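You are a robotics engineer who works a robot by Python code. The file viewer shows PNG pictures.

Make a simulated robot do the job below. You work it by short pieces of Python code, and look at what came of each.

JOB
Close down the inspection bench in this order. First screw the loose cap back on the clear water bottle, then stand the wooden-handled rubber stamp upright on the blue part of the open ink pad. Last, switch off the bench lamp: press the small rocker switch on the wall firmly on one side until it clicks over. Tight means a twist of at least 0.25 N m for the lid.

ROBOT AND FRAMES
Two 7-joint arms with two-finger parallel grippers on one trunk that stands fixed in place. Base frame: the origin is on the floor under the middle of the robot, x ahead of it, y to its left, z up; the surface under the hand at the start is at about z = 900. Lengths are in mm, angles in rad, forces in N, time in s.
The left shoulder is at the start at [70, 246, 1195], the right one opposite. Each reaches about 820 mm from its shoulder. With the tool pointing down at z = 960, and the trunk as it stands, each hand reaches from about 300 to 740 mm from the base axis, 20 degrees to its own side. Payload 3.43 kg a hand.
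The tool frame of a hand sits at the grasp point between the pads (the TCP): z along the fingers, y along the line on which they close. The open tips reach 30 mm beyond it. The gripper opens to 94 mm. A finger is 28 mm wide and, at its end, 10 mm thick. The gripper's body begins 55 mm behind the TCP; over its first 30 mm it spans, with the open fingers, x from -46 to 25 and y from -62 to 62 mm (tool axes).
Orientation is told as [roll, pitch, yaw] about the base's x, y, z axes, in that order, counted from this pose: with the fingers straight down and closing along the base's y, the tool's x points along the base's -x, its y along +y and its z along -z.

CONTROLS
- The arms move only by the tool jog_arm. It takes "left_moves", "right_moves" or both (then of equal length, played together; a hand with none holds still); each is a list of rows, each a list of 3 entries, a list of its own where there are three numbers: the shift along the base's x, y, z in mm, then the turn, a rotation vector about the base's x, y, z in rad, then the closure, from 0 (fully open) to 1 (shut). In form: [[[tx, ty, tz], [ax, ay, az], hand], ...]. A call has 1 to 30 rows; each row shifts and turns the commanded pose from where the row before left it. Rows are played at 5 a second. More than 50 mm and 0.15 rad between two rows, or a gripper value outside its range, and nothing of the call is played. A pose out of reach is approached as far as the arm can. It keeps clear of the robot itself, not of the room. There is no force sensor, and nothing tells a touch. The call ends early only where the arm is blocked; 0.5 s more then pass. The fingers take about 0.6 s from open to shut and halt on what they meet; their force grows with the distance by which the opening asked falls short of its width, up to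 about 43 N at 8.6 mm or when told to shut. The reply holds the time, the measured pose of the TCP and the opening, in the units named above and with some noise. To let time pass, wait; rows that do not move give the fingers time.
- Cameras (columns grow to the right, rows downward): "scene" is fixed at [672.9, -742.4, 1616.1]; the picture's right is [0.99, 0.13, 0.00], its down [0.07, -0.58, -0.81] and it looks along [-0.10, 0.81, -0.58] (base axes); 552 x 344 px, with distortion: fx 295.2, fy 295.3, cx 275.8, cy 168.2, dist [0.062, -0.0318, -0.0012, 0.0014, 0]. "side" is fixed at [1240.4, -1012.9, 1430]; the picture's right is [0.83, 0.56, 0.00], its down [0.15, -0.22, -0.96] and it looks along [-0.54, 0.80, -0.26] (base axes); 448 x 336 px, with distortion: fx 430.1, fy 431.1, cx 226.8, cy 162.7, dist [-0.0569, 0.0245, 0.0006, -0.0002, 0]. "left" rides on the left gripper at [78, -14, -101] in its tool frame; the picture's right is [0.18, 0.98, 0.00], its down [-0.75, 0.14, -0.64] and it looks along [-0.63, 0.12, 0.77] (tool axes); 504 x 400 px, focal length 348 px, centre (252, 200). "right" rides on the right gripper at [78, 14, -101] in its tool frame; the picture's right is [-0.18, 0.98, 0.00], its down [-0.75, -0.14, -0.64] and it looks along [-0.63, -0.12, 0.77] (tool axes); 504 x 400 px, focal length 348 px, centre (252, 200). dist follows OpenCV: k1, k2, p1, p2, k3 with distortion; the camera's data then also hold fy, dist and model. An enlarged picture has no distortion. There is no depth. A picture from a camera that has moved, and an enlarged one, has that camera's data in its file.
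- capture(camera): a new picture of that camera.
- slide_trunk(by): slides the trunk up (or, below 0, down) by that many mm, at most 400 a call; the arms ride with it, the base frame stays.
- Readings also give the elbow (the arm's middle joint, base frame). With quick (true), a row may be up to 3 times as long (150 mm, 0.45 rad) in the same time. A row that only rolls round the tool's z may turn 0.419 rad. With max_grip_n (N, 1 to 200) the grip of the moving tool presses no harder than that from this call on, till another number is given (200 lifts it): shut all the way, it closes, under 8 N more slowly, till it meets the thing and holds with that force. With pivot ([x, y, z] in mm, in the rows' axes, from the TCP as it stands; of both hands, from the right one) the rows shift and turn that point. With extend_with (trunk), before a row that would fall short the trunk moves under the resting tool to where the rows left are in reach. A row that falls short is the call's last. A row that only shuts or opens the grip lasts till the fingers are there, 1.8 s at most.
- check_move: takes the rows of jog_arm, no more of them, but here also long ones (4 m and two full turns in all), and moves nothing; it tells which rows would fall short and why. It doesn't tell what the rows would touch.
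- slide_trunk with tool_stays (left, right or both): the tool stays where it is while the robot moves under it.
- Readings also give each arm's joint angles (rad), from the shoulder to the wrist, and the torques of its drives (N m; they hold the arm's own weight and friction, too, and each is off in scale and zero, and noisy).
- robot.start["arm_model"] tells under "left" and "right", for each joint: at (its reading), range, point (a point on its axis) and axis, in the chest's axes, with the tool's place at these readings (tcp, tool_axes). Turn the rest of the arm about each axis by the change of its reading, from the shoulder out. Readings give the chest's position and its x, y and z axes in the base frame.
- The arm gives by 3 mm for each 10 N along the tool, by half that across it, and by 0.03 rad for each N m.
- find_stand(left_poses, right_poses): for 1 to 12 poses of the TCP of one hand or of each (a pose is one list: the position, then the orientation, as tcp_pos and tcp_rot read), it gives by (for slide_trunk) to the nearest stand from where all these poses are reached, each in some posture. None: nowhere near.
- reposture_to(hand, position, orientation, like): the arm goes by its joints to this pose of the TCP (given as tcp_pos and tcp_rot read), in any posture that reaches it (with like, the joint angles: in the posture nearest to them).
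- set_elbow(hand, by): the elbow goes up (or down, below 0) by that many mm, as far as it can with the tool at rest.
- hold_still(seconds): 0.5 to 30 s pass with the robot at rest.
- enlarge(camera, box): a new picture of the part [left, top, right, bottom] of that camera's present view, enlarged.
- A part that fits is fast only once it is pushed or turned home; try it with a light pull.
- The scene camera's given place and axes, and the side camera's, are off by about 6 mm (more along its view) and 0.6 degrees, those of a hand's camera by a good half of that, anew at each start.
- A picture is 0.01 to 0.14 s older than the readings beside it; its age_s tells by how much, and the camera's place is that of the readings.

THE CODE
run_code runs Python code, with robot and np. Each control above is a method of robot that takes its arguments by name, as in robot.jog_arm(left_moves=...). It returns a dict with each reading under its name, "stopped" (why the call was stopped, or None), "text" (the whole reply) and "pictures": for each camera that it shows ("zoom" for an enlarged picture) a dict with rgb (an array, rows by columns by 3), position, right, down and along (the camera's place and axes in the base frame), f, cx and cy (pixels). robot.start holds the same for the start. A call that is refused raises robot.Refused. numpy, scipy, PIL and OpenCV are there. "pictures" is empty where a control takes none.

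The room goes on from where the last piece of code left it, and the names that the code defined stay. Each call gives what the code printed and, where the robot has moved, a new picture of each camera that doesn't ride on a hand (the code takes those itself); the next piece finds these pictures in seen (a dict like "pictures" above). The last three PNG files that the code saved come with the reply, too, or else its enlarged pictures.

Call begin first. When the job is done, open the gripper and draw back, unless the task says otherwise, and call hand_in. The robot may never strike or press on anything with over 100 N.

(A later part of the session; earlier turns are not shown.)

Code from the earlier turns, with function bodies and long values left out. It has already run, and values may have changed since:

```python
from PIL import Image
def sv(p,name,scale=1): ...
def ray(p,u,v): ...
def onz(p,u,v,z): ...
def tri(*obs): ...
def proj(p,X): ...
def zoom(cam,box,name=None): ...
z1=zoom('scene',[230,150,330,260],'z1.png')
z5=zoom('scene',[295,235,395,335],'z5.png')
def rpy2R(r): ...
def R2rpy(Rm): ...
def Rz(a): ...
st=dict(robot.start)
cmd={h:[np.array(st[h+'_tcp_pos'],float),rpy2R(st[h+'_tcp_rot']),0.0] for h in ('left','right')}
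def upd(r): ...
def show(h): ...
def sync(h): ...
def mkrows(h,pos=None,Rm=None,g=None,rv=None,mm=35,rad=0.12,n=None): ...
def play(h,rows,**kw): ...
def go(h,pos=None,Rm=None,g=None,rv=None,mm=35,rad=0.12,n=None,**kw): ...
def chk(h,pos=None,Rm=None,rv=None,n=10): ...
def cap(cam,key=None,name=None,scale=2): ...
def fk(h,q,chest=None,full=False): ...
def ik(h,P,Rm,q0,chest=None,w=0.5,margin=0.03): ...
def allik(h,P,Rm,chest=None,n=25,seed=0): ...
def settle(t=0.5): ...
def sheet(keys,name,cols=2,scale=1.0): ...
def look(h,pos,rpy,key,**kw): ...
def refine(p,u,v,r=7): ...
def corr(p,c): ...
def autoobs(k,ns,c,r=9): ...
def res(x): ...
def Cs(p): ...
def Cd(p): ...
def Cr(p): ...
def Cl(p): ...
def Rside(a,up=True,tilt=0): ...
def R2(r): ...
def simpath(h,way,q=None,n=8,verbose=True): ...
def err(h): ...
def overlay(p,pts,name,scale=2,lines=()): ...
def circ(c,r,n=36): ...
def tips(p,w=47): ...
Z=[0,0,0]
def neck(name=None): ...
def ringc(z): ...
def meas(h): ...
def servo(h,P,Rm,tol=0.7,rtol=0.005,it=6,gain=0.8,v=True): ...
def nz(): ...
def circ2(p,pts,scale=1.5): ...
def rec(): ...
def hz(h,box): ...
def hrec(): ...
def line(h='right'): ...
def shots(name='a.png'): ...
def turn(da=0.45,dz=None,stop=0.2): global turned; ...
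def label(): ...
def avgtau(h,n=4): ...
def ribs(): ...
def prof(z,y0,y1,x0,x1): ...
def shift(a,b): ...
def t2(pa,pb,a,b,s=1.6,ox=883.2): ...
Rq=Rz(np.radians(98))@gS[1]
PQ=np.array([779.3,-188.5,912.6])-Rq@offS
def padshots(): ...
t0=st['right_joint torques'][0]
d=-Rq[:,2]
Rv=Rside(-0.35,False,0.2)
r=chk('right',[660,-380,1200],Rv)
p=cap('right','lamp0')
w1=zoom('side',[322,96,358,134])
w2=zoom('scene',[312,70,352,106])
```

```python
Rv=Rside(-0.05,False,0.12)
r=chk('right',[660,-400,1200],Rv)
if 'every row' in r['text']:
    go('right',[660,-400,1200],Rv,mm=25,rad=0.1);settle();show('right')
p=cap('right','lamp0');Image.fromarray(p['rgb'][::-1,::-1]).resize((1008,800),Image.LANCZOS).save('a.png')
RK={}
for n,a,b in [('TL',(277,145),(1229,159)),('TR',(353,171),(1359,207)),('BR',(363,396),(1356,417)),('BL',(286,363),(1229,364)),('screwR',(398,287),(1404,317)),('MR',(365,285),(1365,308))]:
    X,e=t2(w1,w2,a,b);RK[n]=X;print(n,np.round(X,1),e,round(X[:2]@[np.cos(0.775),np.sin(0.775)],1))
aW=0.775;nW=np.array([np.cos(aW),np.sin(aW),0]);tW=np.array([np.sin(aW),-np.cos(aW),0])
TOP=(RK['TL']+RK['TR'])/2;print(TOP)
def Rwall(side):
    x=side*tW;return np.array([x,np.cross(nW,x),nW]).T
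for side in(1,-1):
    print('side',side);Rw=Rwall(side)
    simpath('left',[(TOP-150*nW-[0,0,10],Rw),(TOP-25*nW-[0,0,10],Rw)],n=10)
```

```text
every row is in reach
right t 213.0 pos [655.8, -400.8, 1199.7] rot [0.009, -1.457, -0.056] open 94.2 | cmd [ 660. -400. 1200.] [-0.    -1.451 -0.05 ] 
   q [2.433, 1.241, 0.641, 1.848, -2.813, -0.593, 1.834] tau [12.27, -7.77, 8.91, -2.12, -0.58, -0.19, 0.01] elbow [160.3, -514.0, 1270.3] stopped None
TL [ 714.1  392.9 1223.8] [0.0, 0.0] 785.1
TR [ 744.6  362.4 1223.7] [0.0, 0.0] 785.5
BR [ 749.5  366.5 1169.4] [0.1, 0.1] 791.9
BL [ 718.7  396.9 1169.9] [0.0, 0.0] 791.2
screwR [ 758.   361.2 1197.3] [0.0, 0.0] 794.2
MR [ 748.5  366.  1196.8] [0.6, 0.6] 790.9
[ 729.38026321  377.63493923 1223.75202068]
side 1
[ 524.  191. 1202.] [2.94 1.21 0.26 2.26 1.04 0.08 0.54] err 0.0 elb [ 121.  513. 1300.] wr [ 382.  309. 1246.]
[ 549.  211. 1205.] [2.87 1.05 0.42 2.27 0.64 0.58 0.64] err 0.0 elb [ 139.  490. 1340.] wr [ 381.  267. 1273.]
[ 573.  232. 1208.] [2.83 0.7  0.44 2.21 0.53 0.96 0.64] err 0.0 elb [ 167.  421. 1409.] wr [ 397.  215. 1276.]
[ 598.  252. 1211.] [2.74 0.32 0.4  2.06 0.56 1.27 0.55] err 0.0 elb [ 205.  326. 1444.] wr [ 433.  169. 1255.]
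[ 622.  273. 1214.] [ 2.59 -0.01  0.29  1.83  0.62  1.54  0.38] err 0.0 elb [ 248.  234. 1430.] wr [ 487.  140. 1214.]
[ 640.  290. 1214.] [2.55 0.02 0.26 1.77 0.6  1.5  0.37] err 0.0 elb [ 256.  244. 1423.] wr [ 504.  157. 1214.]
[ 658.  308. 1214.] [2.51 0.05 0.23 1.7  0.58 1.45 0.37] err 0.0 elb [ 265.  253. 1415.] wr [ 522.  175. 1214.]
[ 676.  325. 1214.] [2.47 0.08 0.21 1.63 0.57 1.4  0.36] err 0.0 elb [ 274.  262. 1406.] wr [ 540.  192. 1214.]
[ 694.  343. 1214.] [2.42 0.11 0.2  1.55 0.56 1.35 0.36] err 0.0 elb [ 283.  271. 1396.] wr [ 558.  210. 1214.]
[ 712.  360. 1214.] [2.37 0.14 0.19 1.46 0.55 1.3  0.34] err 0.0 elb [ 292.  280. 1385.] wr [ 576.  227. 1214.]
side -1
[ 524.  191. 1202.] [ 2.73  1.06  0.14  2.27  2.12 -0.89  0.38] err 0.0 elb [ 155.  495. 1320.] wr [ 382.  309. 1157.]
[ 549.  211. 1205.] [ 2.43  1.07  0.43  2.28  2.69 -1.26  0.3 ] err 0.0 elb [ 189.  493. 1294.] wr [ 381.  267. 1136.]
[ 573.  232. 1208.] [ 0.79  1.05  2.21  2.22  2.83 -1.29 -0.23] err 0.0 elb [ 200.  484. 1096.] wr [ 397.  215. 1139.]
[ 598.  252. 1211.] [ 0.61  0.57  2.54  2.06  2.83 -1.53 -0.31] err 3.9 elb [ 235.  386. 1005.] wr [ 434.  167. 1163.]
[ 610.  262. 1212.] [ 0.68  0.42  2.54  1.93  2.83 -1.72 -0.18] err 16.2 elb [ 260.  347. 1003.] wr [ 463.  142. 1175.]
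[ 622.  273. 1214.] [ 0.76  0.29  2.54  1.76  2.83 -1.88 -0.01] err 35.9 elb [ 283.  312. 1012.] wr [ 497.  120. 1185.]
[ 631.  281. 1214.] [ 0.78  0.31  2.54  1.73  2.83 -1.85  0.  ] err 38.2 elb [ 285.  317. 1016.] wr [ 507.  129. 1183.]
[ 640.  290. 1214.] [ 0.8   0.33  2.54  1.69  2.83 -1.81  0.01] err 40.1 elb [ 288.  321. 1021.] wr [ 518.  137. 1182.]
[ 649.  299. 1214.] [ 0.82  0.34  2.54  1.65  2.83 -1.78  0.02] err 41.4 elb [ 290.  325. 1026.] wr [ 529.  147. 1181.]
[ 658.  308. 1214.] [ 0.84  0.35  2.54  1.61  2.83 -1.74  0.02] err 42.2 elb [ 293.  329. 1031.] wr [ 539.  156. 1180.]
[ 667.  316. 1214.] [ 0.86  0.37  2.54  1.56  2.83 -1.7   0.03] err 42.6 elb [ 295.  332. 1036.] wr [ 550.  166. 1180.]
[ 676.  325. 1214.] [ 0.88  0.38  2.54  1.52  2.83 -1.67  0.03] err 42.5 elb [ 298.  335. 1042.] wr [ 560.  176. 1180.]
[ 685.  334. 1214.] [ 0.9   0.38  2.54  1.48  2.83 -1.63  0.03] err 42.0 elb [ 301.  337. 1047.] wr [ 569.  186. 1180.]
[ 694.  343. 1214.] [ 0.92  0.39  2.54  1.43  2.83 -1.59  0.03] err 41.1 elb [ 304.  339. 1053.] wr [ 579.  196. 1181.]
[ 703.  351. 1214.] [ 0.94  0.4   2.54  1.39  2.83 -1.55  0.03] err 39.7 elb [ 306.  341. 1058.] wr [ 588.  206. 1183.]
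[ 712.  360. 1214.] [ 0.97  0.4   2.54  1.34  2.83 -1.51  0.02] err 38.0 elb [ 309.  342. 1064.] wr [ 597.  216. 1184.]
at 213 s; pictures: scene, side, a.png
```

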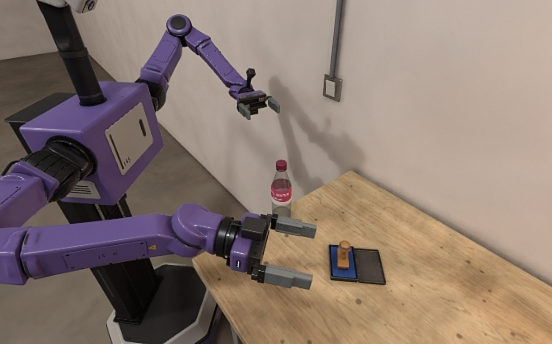

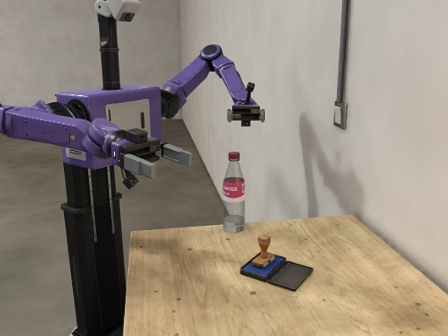

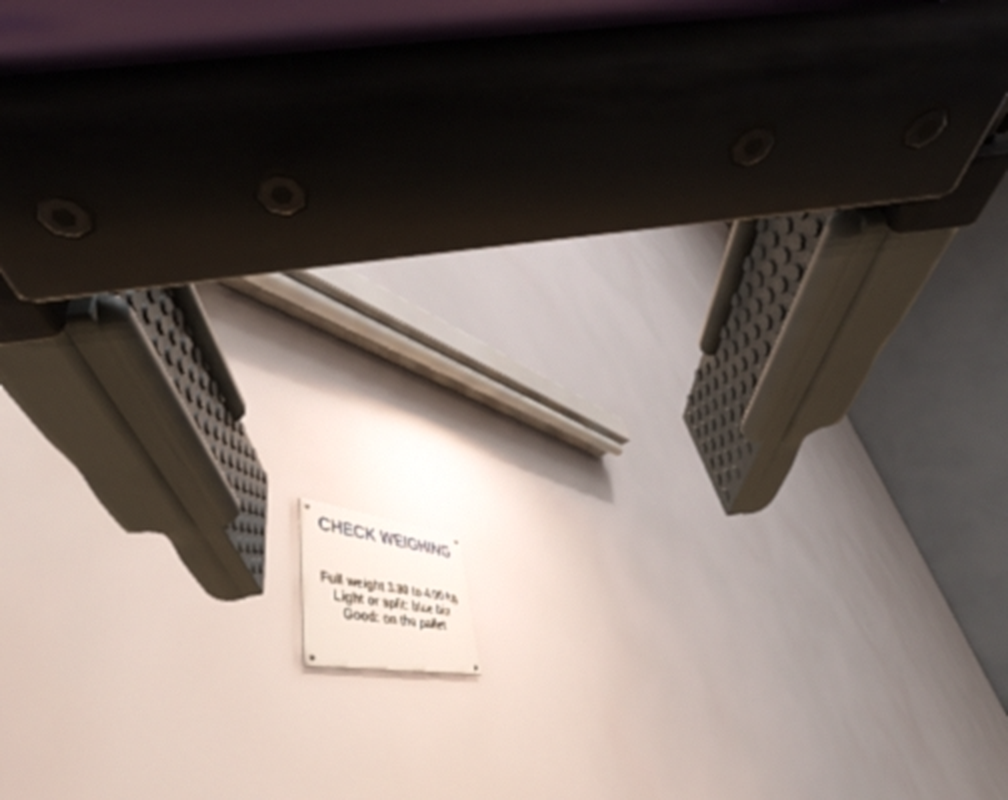

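```python
Rw=Rwall(1);sync('left');cmd['left'][2]=0.0
PRESS=TOP-[0,0,9.5]   # fingertip centre, level with the proud top edge
def tcp_for(gap): return PRESS-(30+gap)*nW
rows=mkrows('left',tcp_for(120),Rw,g=1.0,n=28)
r=robot.check_move(left_moves=rows);print(r['text'])
assert 'every row' in r['text']
play('left',rows);settle();show('left');print(err('left'))
assert np.linalg.norm(err('left')[0])<8
servo('left',tcp_for(60),Rw,tol=1.0,it=4)
p=cap('left','w1');overlay(p,list(RK.values())+tips(p,0),'a.png')
w1b=zoom('side',[290,80,370,140]);w2b=zoom('scene',[280,55,365,120]);sheet([w1b,w2b],'b.png',scale=1.6)
```

```text
every row is in reach
left t 219.7 pos [622.8, 272.9, 1213.0] rot [-1.577, -0.001, 2.345] open 0.1 | cmd [ 622.2  272.7 1214.3] [-1.571 -0.     2.346] 
   q [2.531, 0.14, 0.396, 1.827, 0.445, 1.696, 0.237] tau [21.38, 1.44, 4.05, -7.73, -0.46, 0.3, 0.05] elbow [257.1, 273.5, 1419.4] stopped None
(array([ 0.5828919 ,  0.22247207, -1.25202068]), array([ 0.00505374, -0.00373433, -0.00079943]))
servo 3 pos [ 663.9  314.3 1214.1] e [-1.18 -0.36 -0.15] er [ 0.003  -0.0016 -0.0008]
at 225 s; pictures: scene, side, a.png, b.png
```

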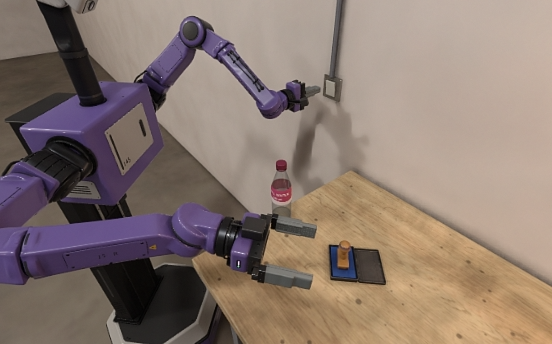

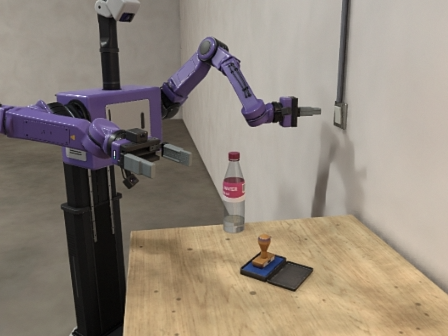

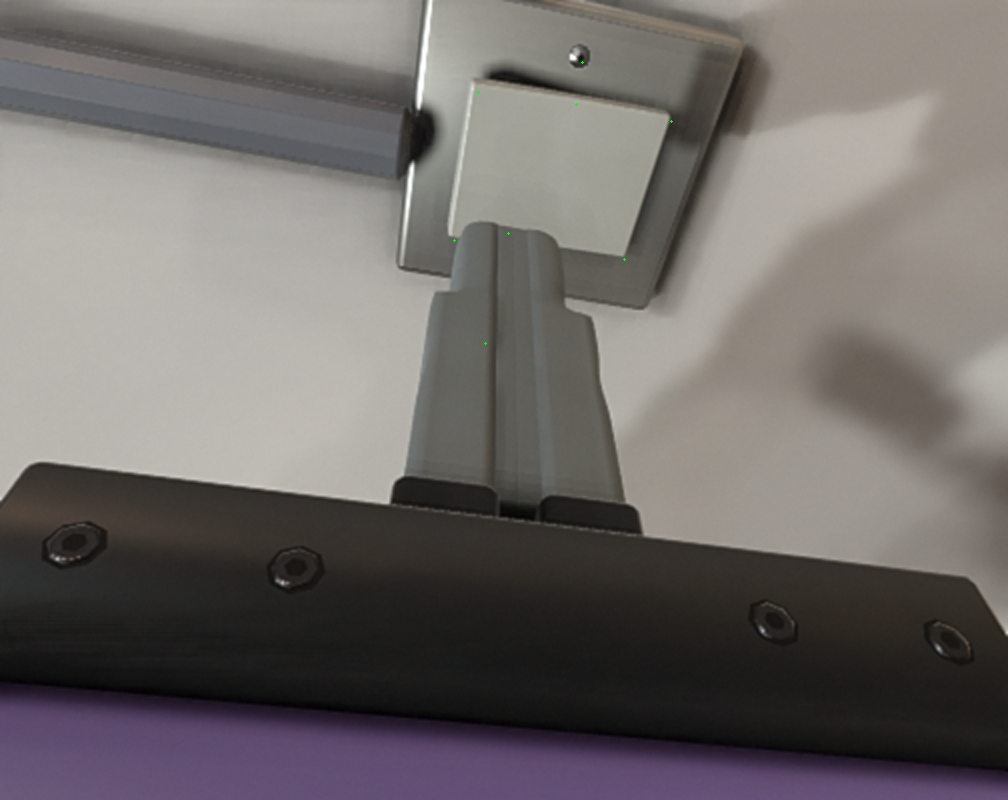

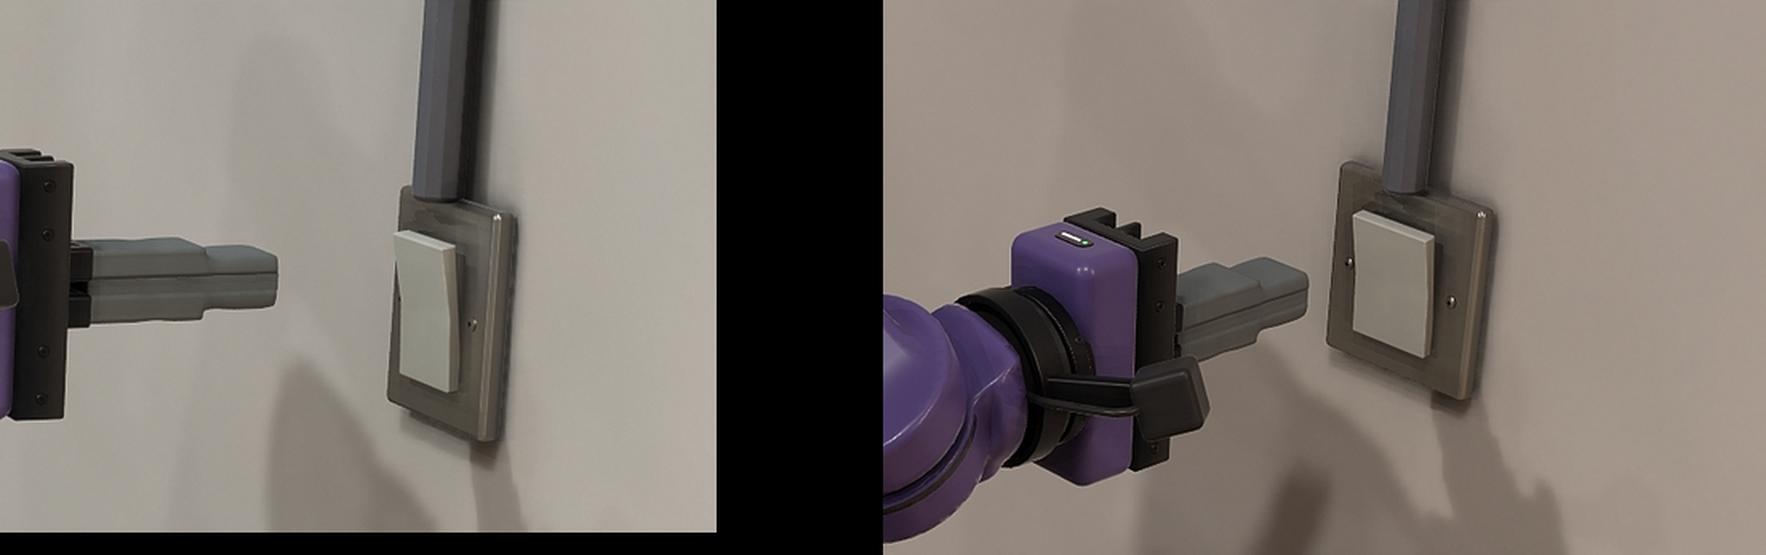

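```python
servo('left',tcp_for(20),Rw,tol=1.2,it=2)
servo('left',tcp_for(8),Rw,tol=1.0,it=3)
def Jv(h):
    q=np.array(st[h+'_joint angles'],float);J=[]
    for i in range(7):
        d=np.zeros(7);d[i]=1e-4;J.append((fk(h,q+d)[0]-fk(h,q-d)[0])/2e-4/1000)
    return np.array(J)
tau0=avgtau('left',2);lag0=(cmd['left'][0]-meas('left')[0])@nW
def bright():
    p=cap('right');return round(float(p['rgb'][60:110,270:330].mean()),1)
def state():
    p=meas('left')[0];J=Jv('left')@nW;dt=np.array(st['left_joint torques'])-tau0
    f=(J@dt)/(J@J);depth=(p-tcp_for(0))@nW;lag=(cmd['left'][0]-p)@nW-lag0;b=bright()
    print('t',st['t'],'depth %.1f lag %.1f F %.1f'%(depth,lag,f),'side %.1f up %.1f'%((p-PRESS)@tW,(p-PRESS)[2]),'bright',b,st['left_joint torques'])
    return depth,lag,f,b
b0=state()[3]
for i in range(12):
    play('left',[[(nW*1.5).tolist(),Z,1]]);settle();d,lag,f,b=state()
    if abs(b-b0)>20 or abs(f)>14 or lag>5 or d>6.5: break
w1b=zoom('side',[312,92,358,134]);w2b=zoom('scene',[302,68,352,106]);sheet([w1b,w2b],'b.png',scale=1.6)
p=cap('right');Image.fromarray(p['rgb'][::-1,::-1]).save('a.png')
```

```text
servo 1 pos [ 693.6  342.7 1214.4] e [-0.06  0.05  0.15] er [0.0009 0.0006 0.0022]
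servo 2 pos [ 703.   350.  1214.7] e [ 0.77 -1.05  0.45] er [ 0.0008 -0.0023 -0.0068]
t 233.0 depth -8.0 lag 0.0 F -0.2 side 1.1 up 0.2 bright 195.7 [25.01, -0.52, 4.95, -8.45, -0.51, 0.21, -0.04]
t 234.1 depth -6.5 lag -0.0 F -0.0 side -0.1 up 0.7 bright 211.3 [25.22, -0.25, 4.82, -8.08, -0.49, 0.26, 0.1]
t 235.2 depth -6.0 lag 0.9 F 0.2 side 1.6 up -0.1 bright 213.3 [25.44, -0.55, 4.82, -8.62, -0.48, 0.24, 0.01]
t 236.3 depth -4.4 lag 0.9 F 1.1 side 1.7 up 1.1 bright 202.6 [25.53, 0.05, 4.81, -8.61, -0.44, 0.24, 0.05]
t 237.4 depth -1.3 lag -0.7 F 0.8 side 1.0 up 0.2 bright 204.0 [24.98, -0.32, 4.78, -8.82, -0.5, 0.25, 0.01]
t 238.3 depth -2.5 lag 2.0 F 1.2 side 0.5 up 0.8 bright 209.5 [25.1, -0.16, 4.52, -8.64, -0.52, 0.22, 0.12]
t 239.5 depth 0.1 lag 0.9 F 1.1 side 1.4 up 0.4 bright 206.1 [25.67, -0.11, 4.53, -8.51, -0.41, 0.33, 0.01]
t 240.6 depth 1.8 lag 0.6 F -0.6 side 0.5 up 0.6 bright 159.0 [24.85, -1.14, 4.62, -8.49, -0.39, 0.23, 0.0]
at 241 s; pictures: scene, side, b.png, a.png
```

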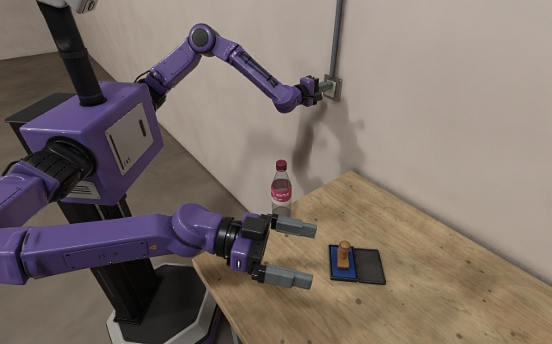

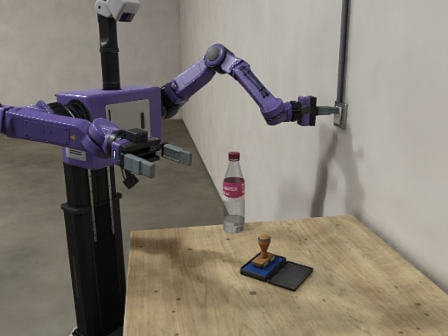

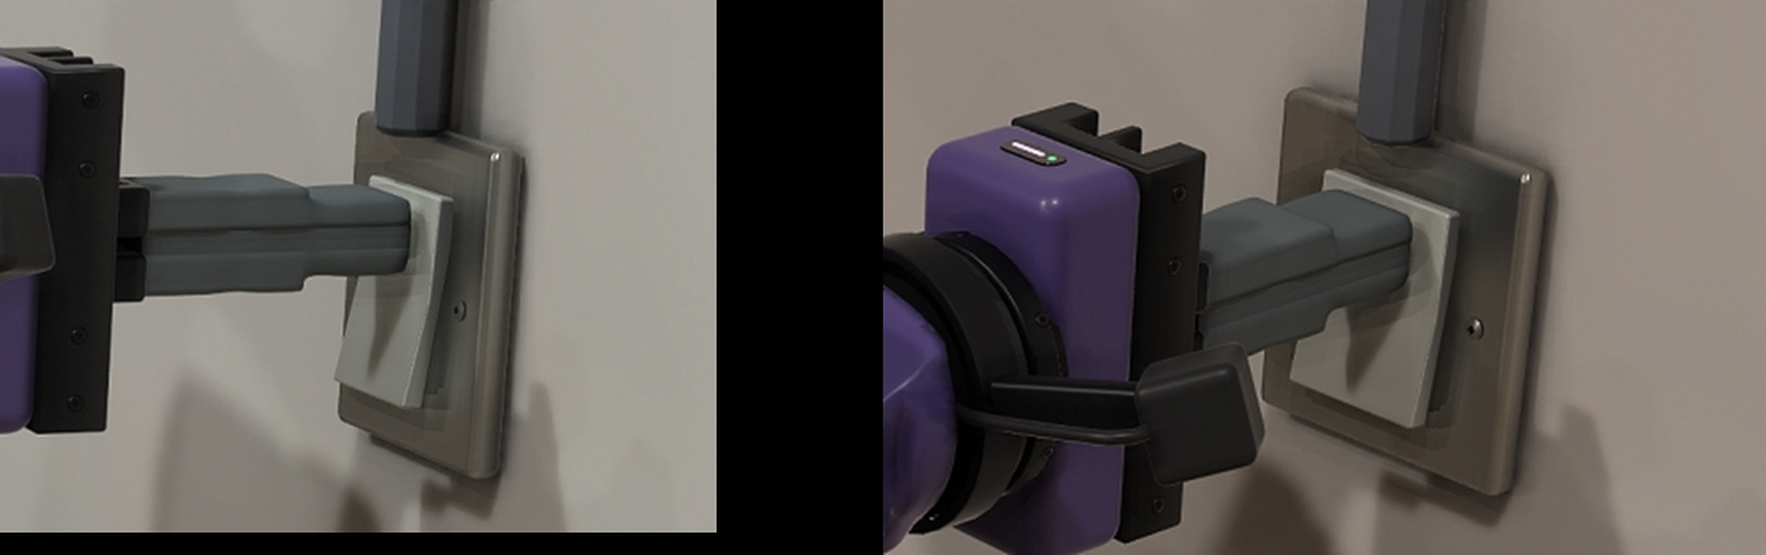

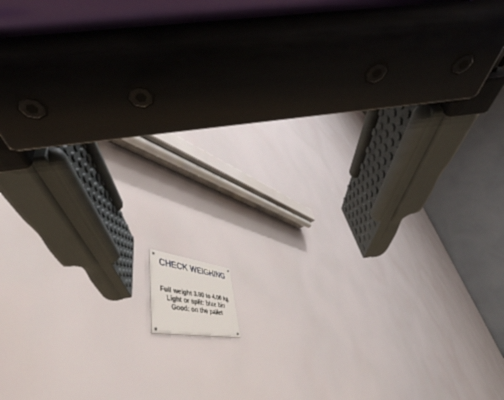

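```python
play('left',[[(-nW*10).tolist(),Z,1]]*2+[[(-nW*25).tolist(),Z,1]]*4);settle()
play('left',[[Z,Z,0.0]],max_grip_n=200);settle(3);show('left');show('right')
print('bright',bright(),bright())
w1c=zoom('side',[322,96,358,134]);bt=zoom('side',[195,145,275,240]);pd=zoom('side',[228,225,320,295]);lp=cap('right')
sheet([w1c,bt,pd,{'rgb':lp['rgb'][::-1,::-1]}],'a.png',scale=1.4)
sheet([z1,zoom('scene',[230,150,330,260]),z5,zoom('scene',[295,235,395,335])],'b.png',scale=1.2)
```

```text
left t 246.9 pos [624.0, 272.3, 1213.6] rot [-1.573, 0.001, 2.341] open 93.8 | cmd [ 623.7  272.9 1215.7] [-1.567e+00  1.000e-03  2.343e+00] 
   q [2.529, 0.138, 0.401, 1.824, 0.447, 1.695, 0.236] tau [21.3, 1.33, 3.54, -7.82, -0.51, 0.26, -0.01] elbow [258.7, 277.7, 1420.7] stopped None
right t 246.9 pos [658.0, -399.9, 1199.7] rot [0.009, -1.454, -0.056] open 94.2 | cmd [ 660. -400. 1200.] [-0.    -1.451 -0.05 ] 
   q [2.436, 1.239, 0.641, 1.847, -2.808, -0.592, 1.831] tau [12.4, -7.78, 9.04, -2.1, -0.56, -0.14, -0.01] elbow [157.7, -516.4, 1271.1] stopped None
bright 168.0 174.0
at 247 s; pictures: scene, side, a.png, b.png
```

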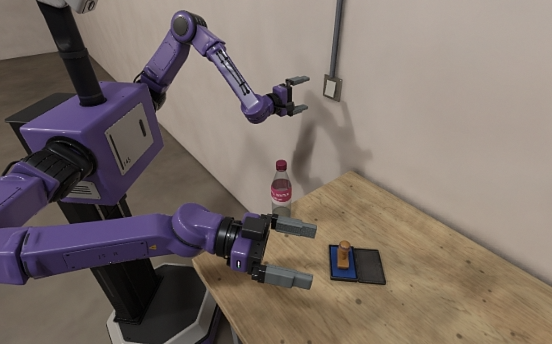

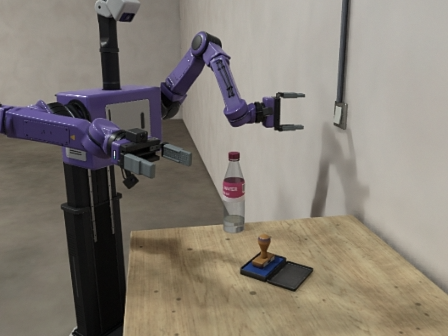

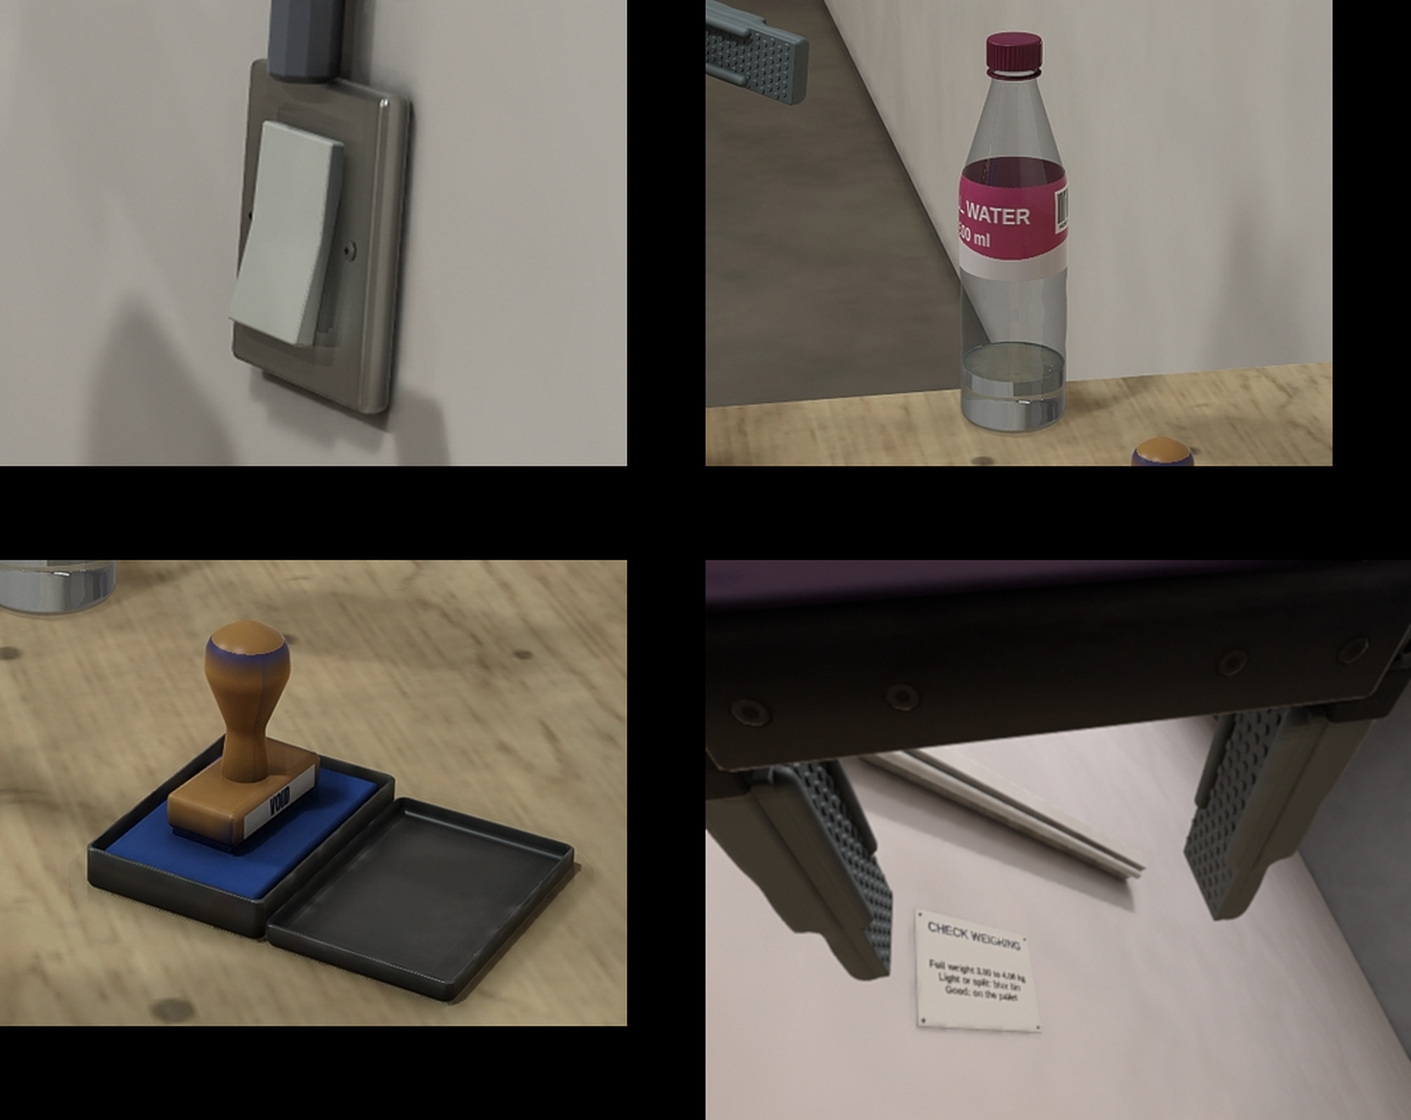

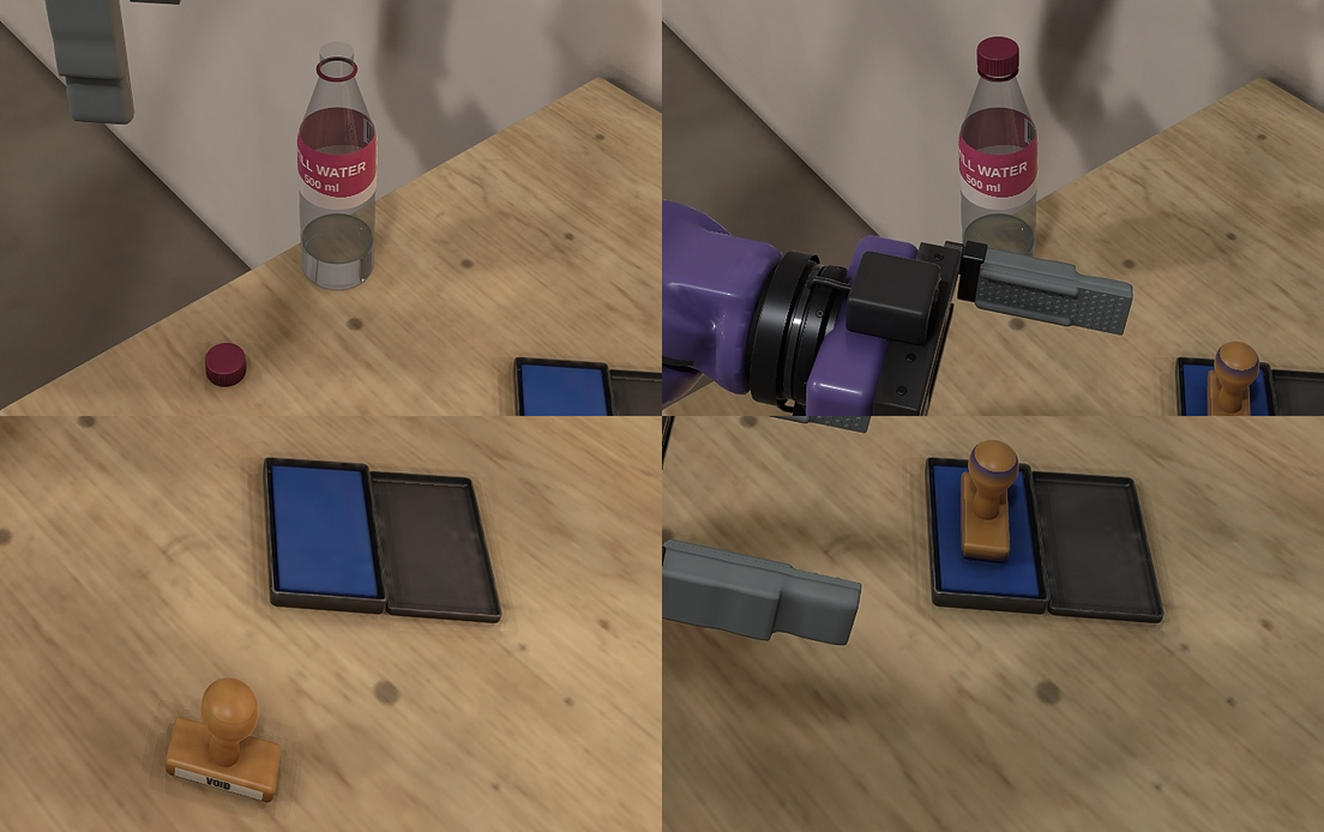

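Request:
hand_in()

```text
Handed in.
```

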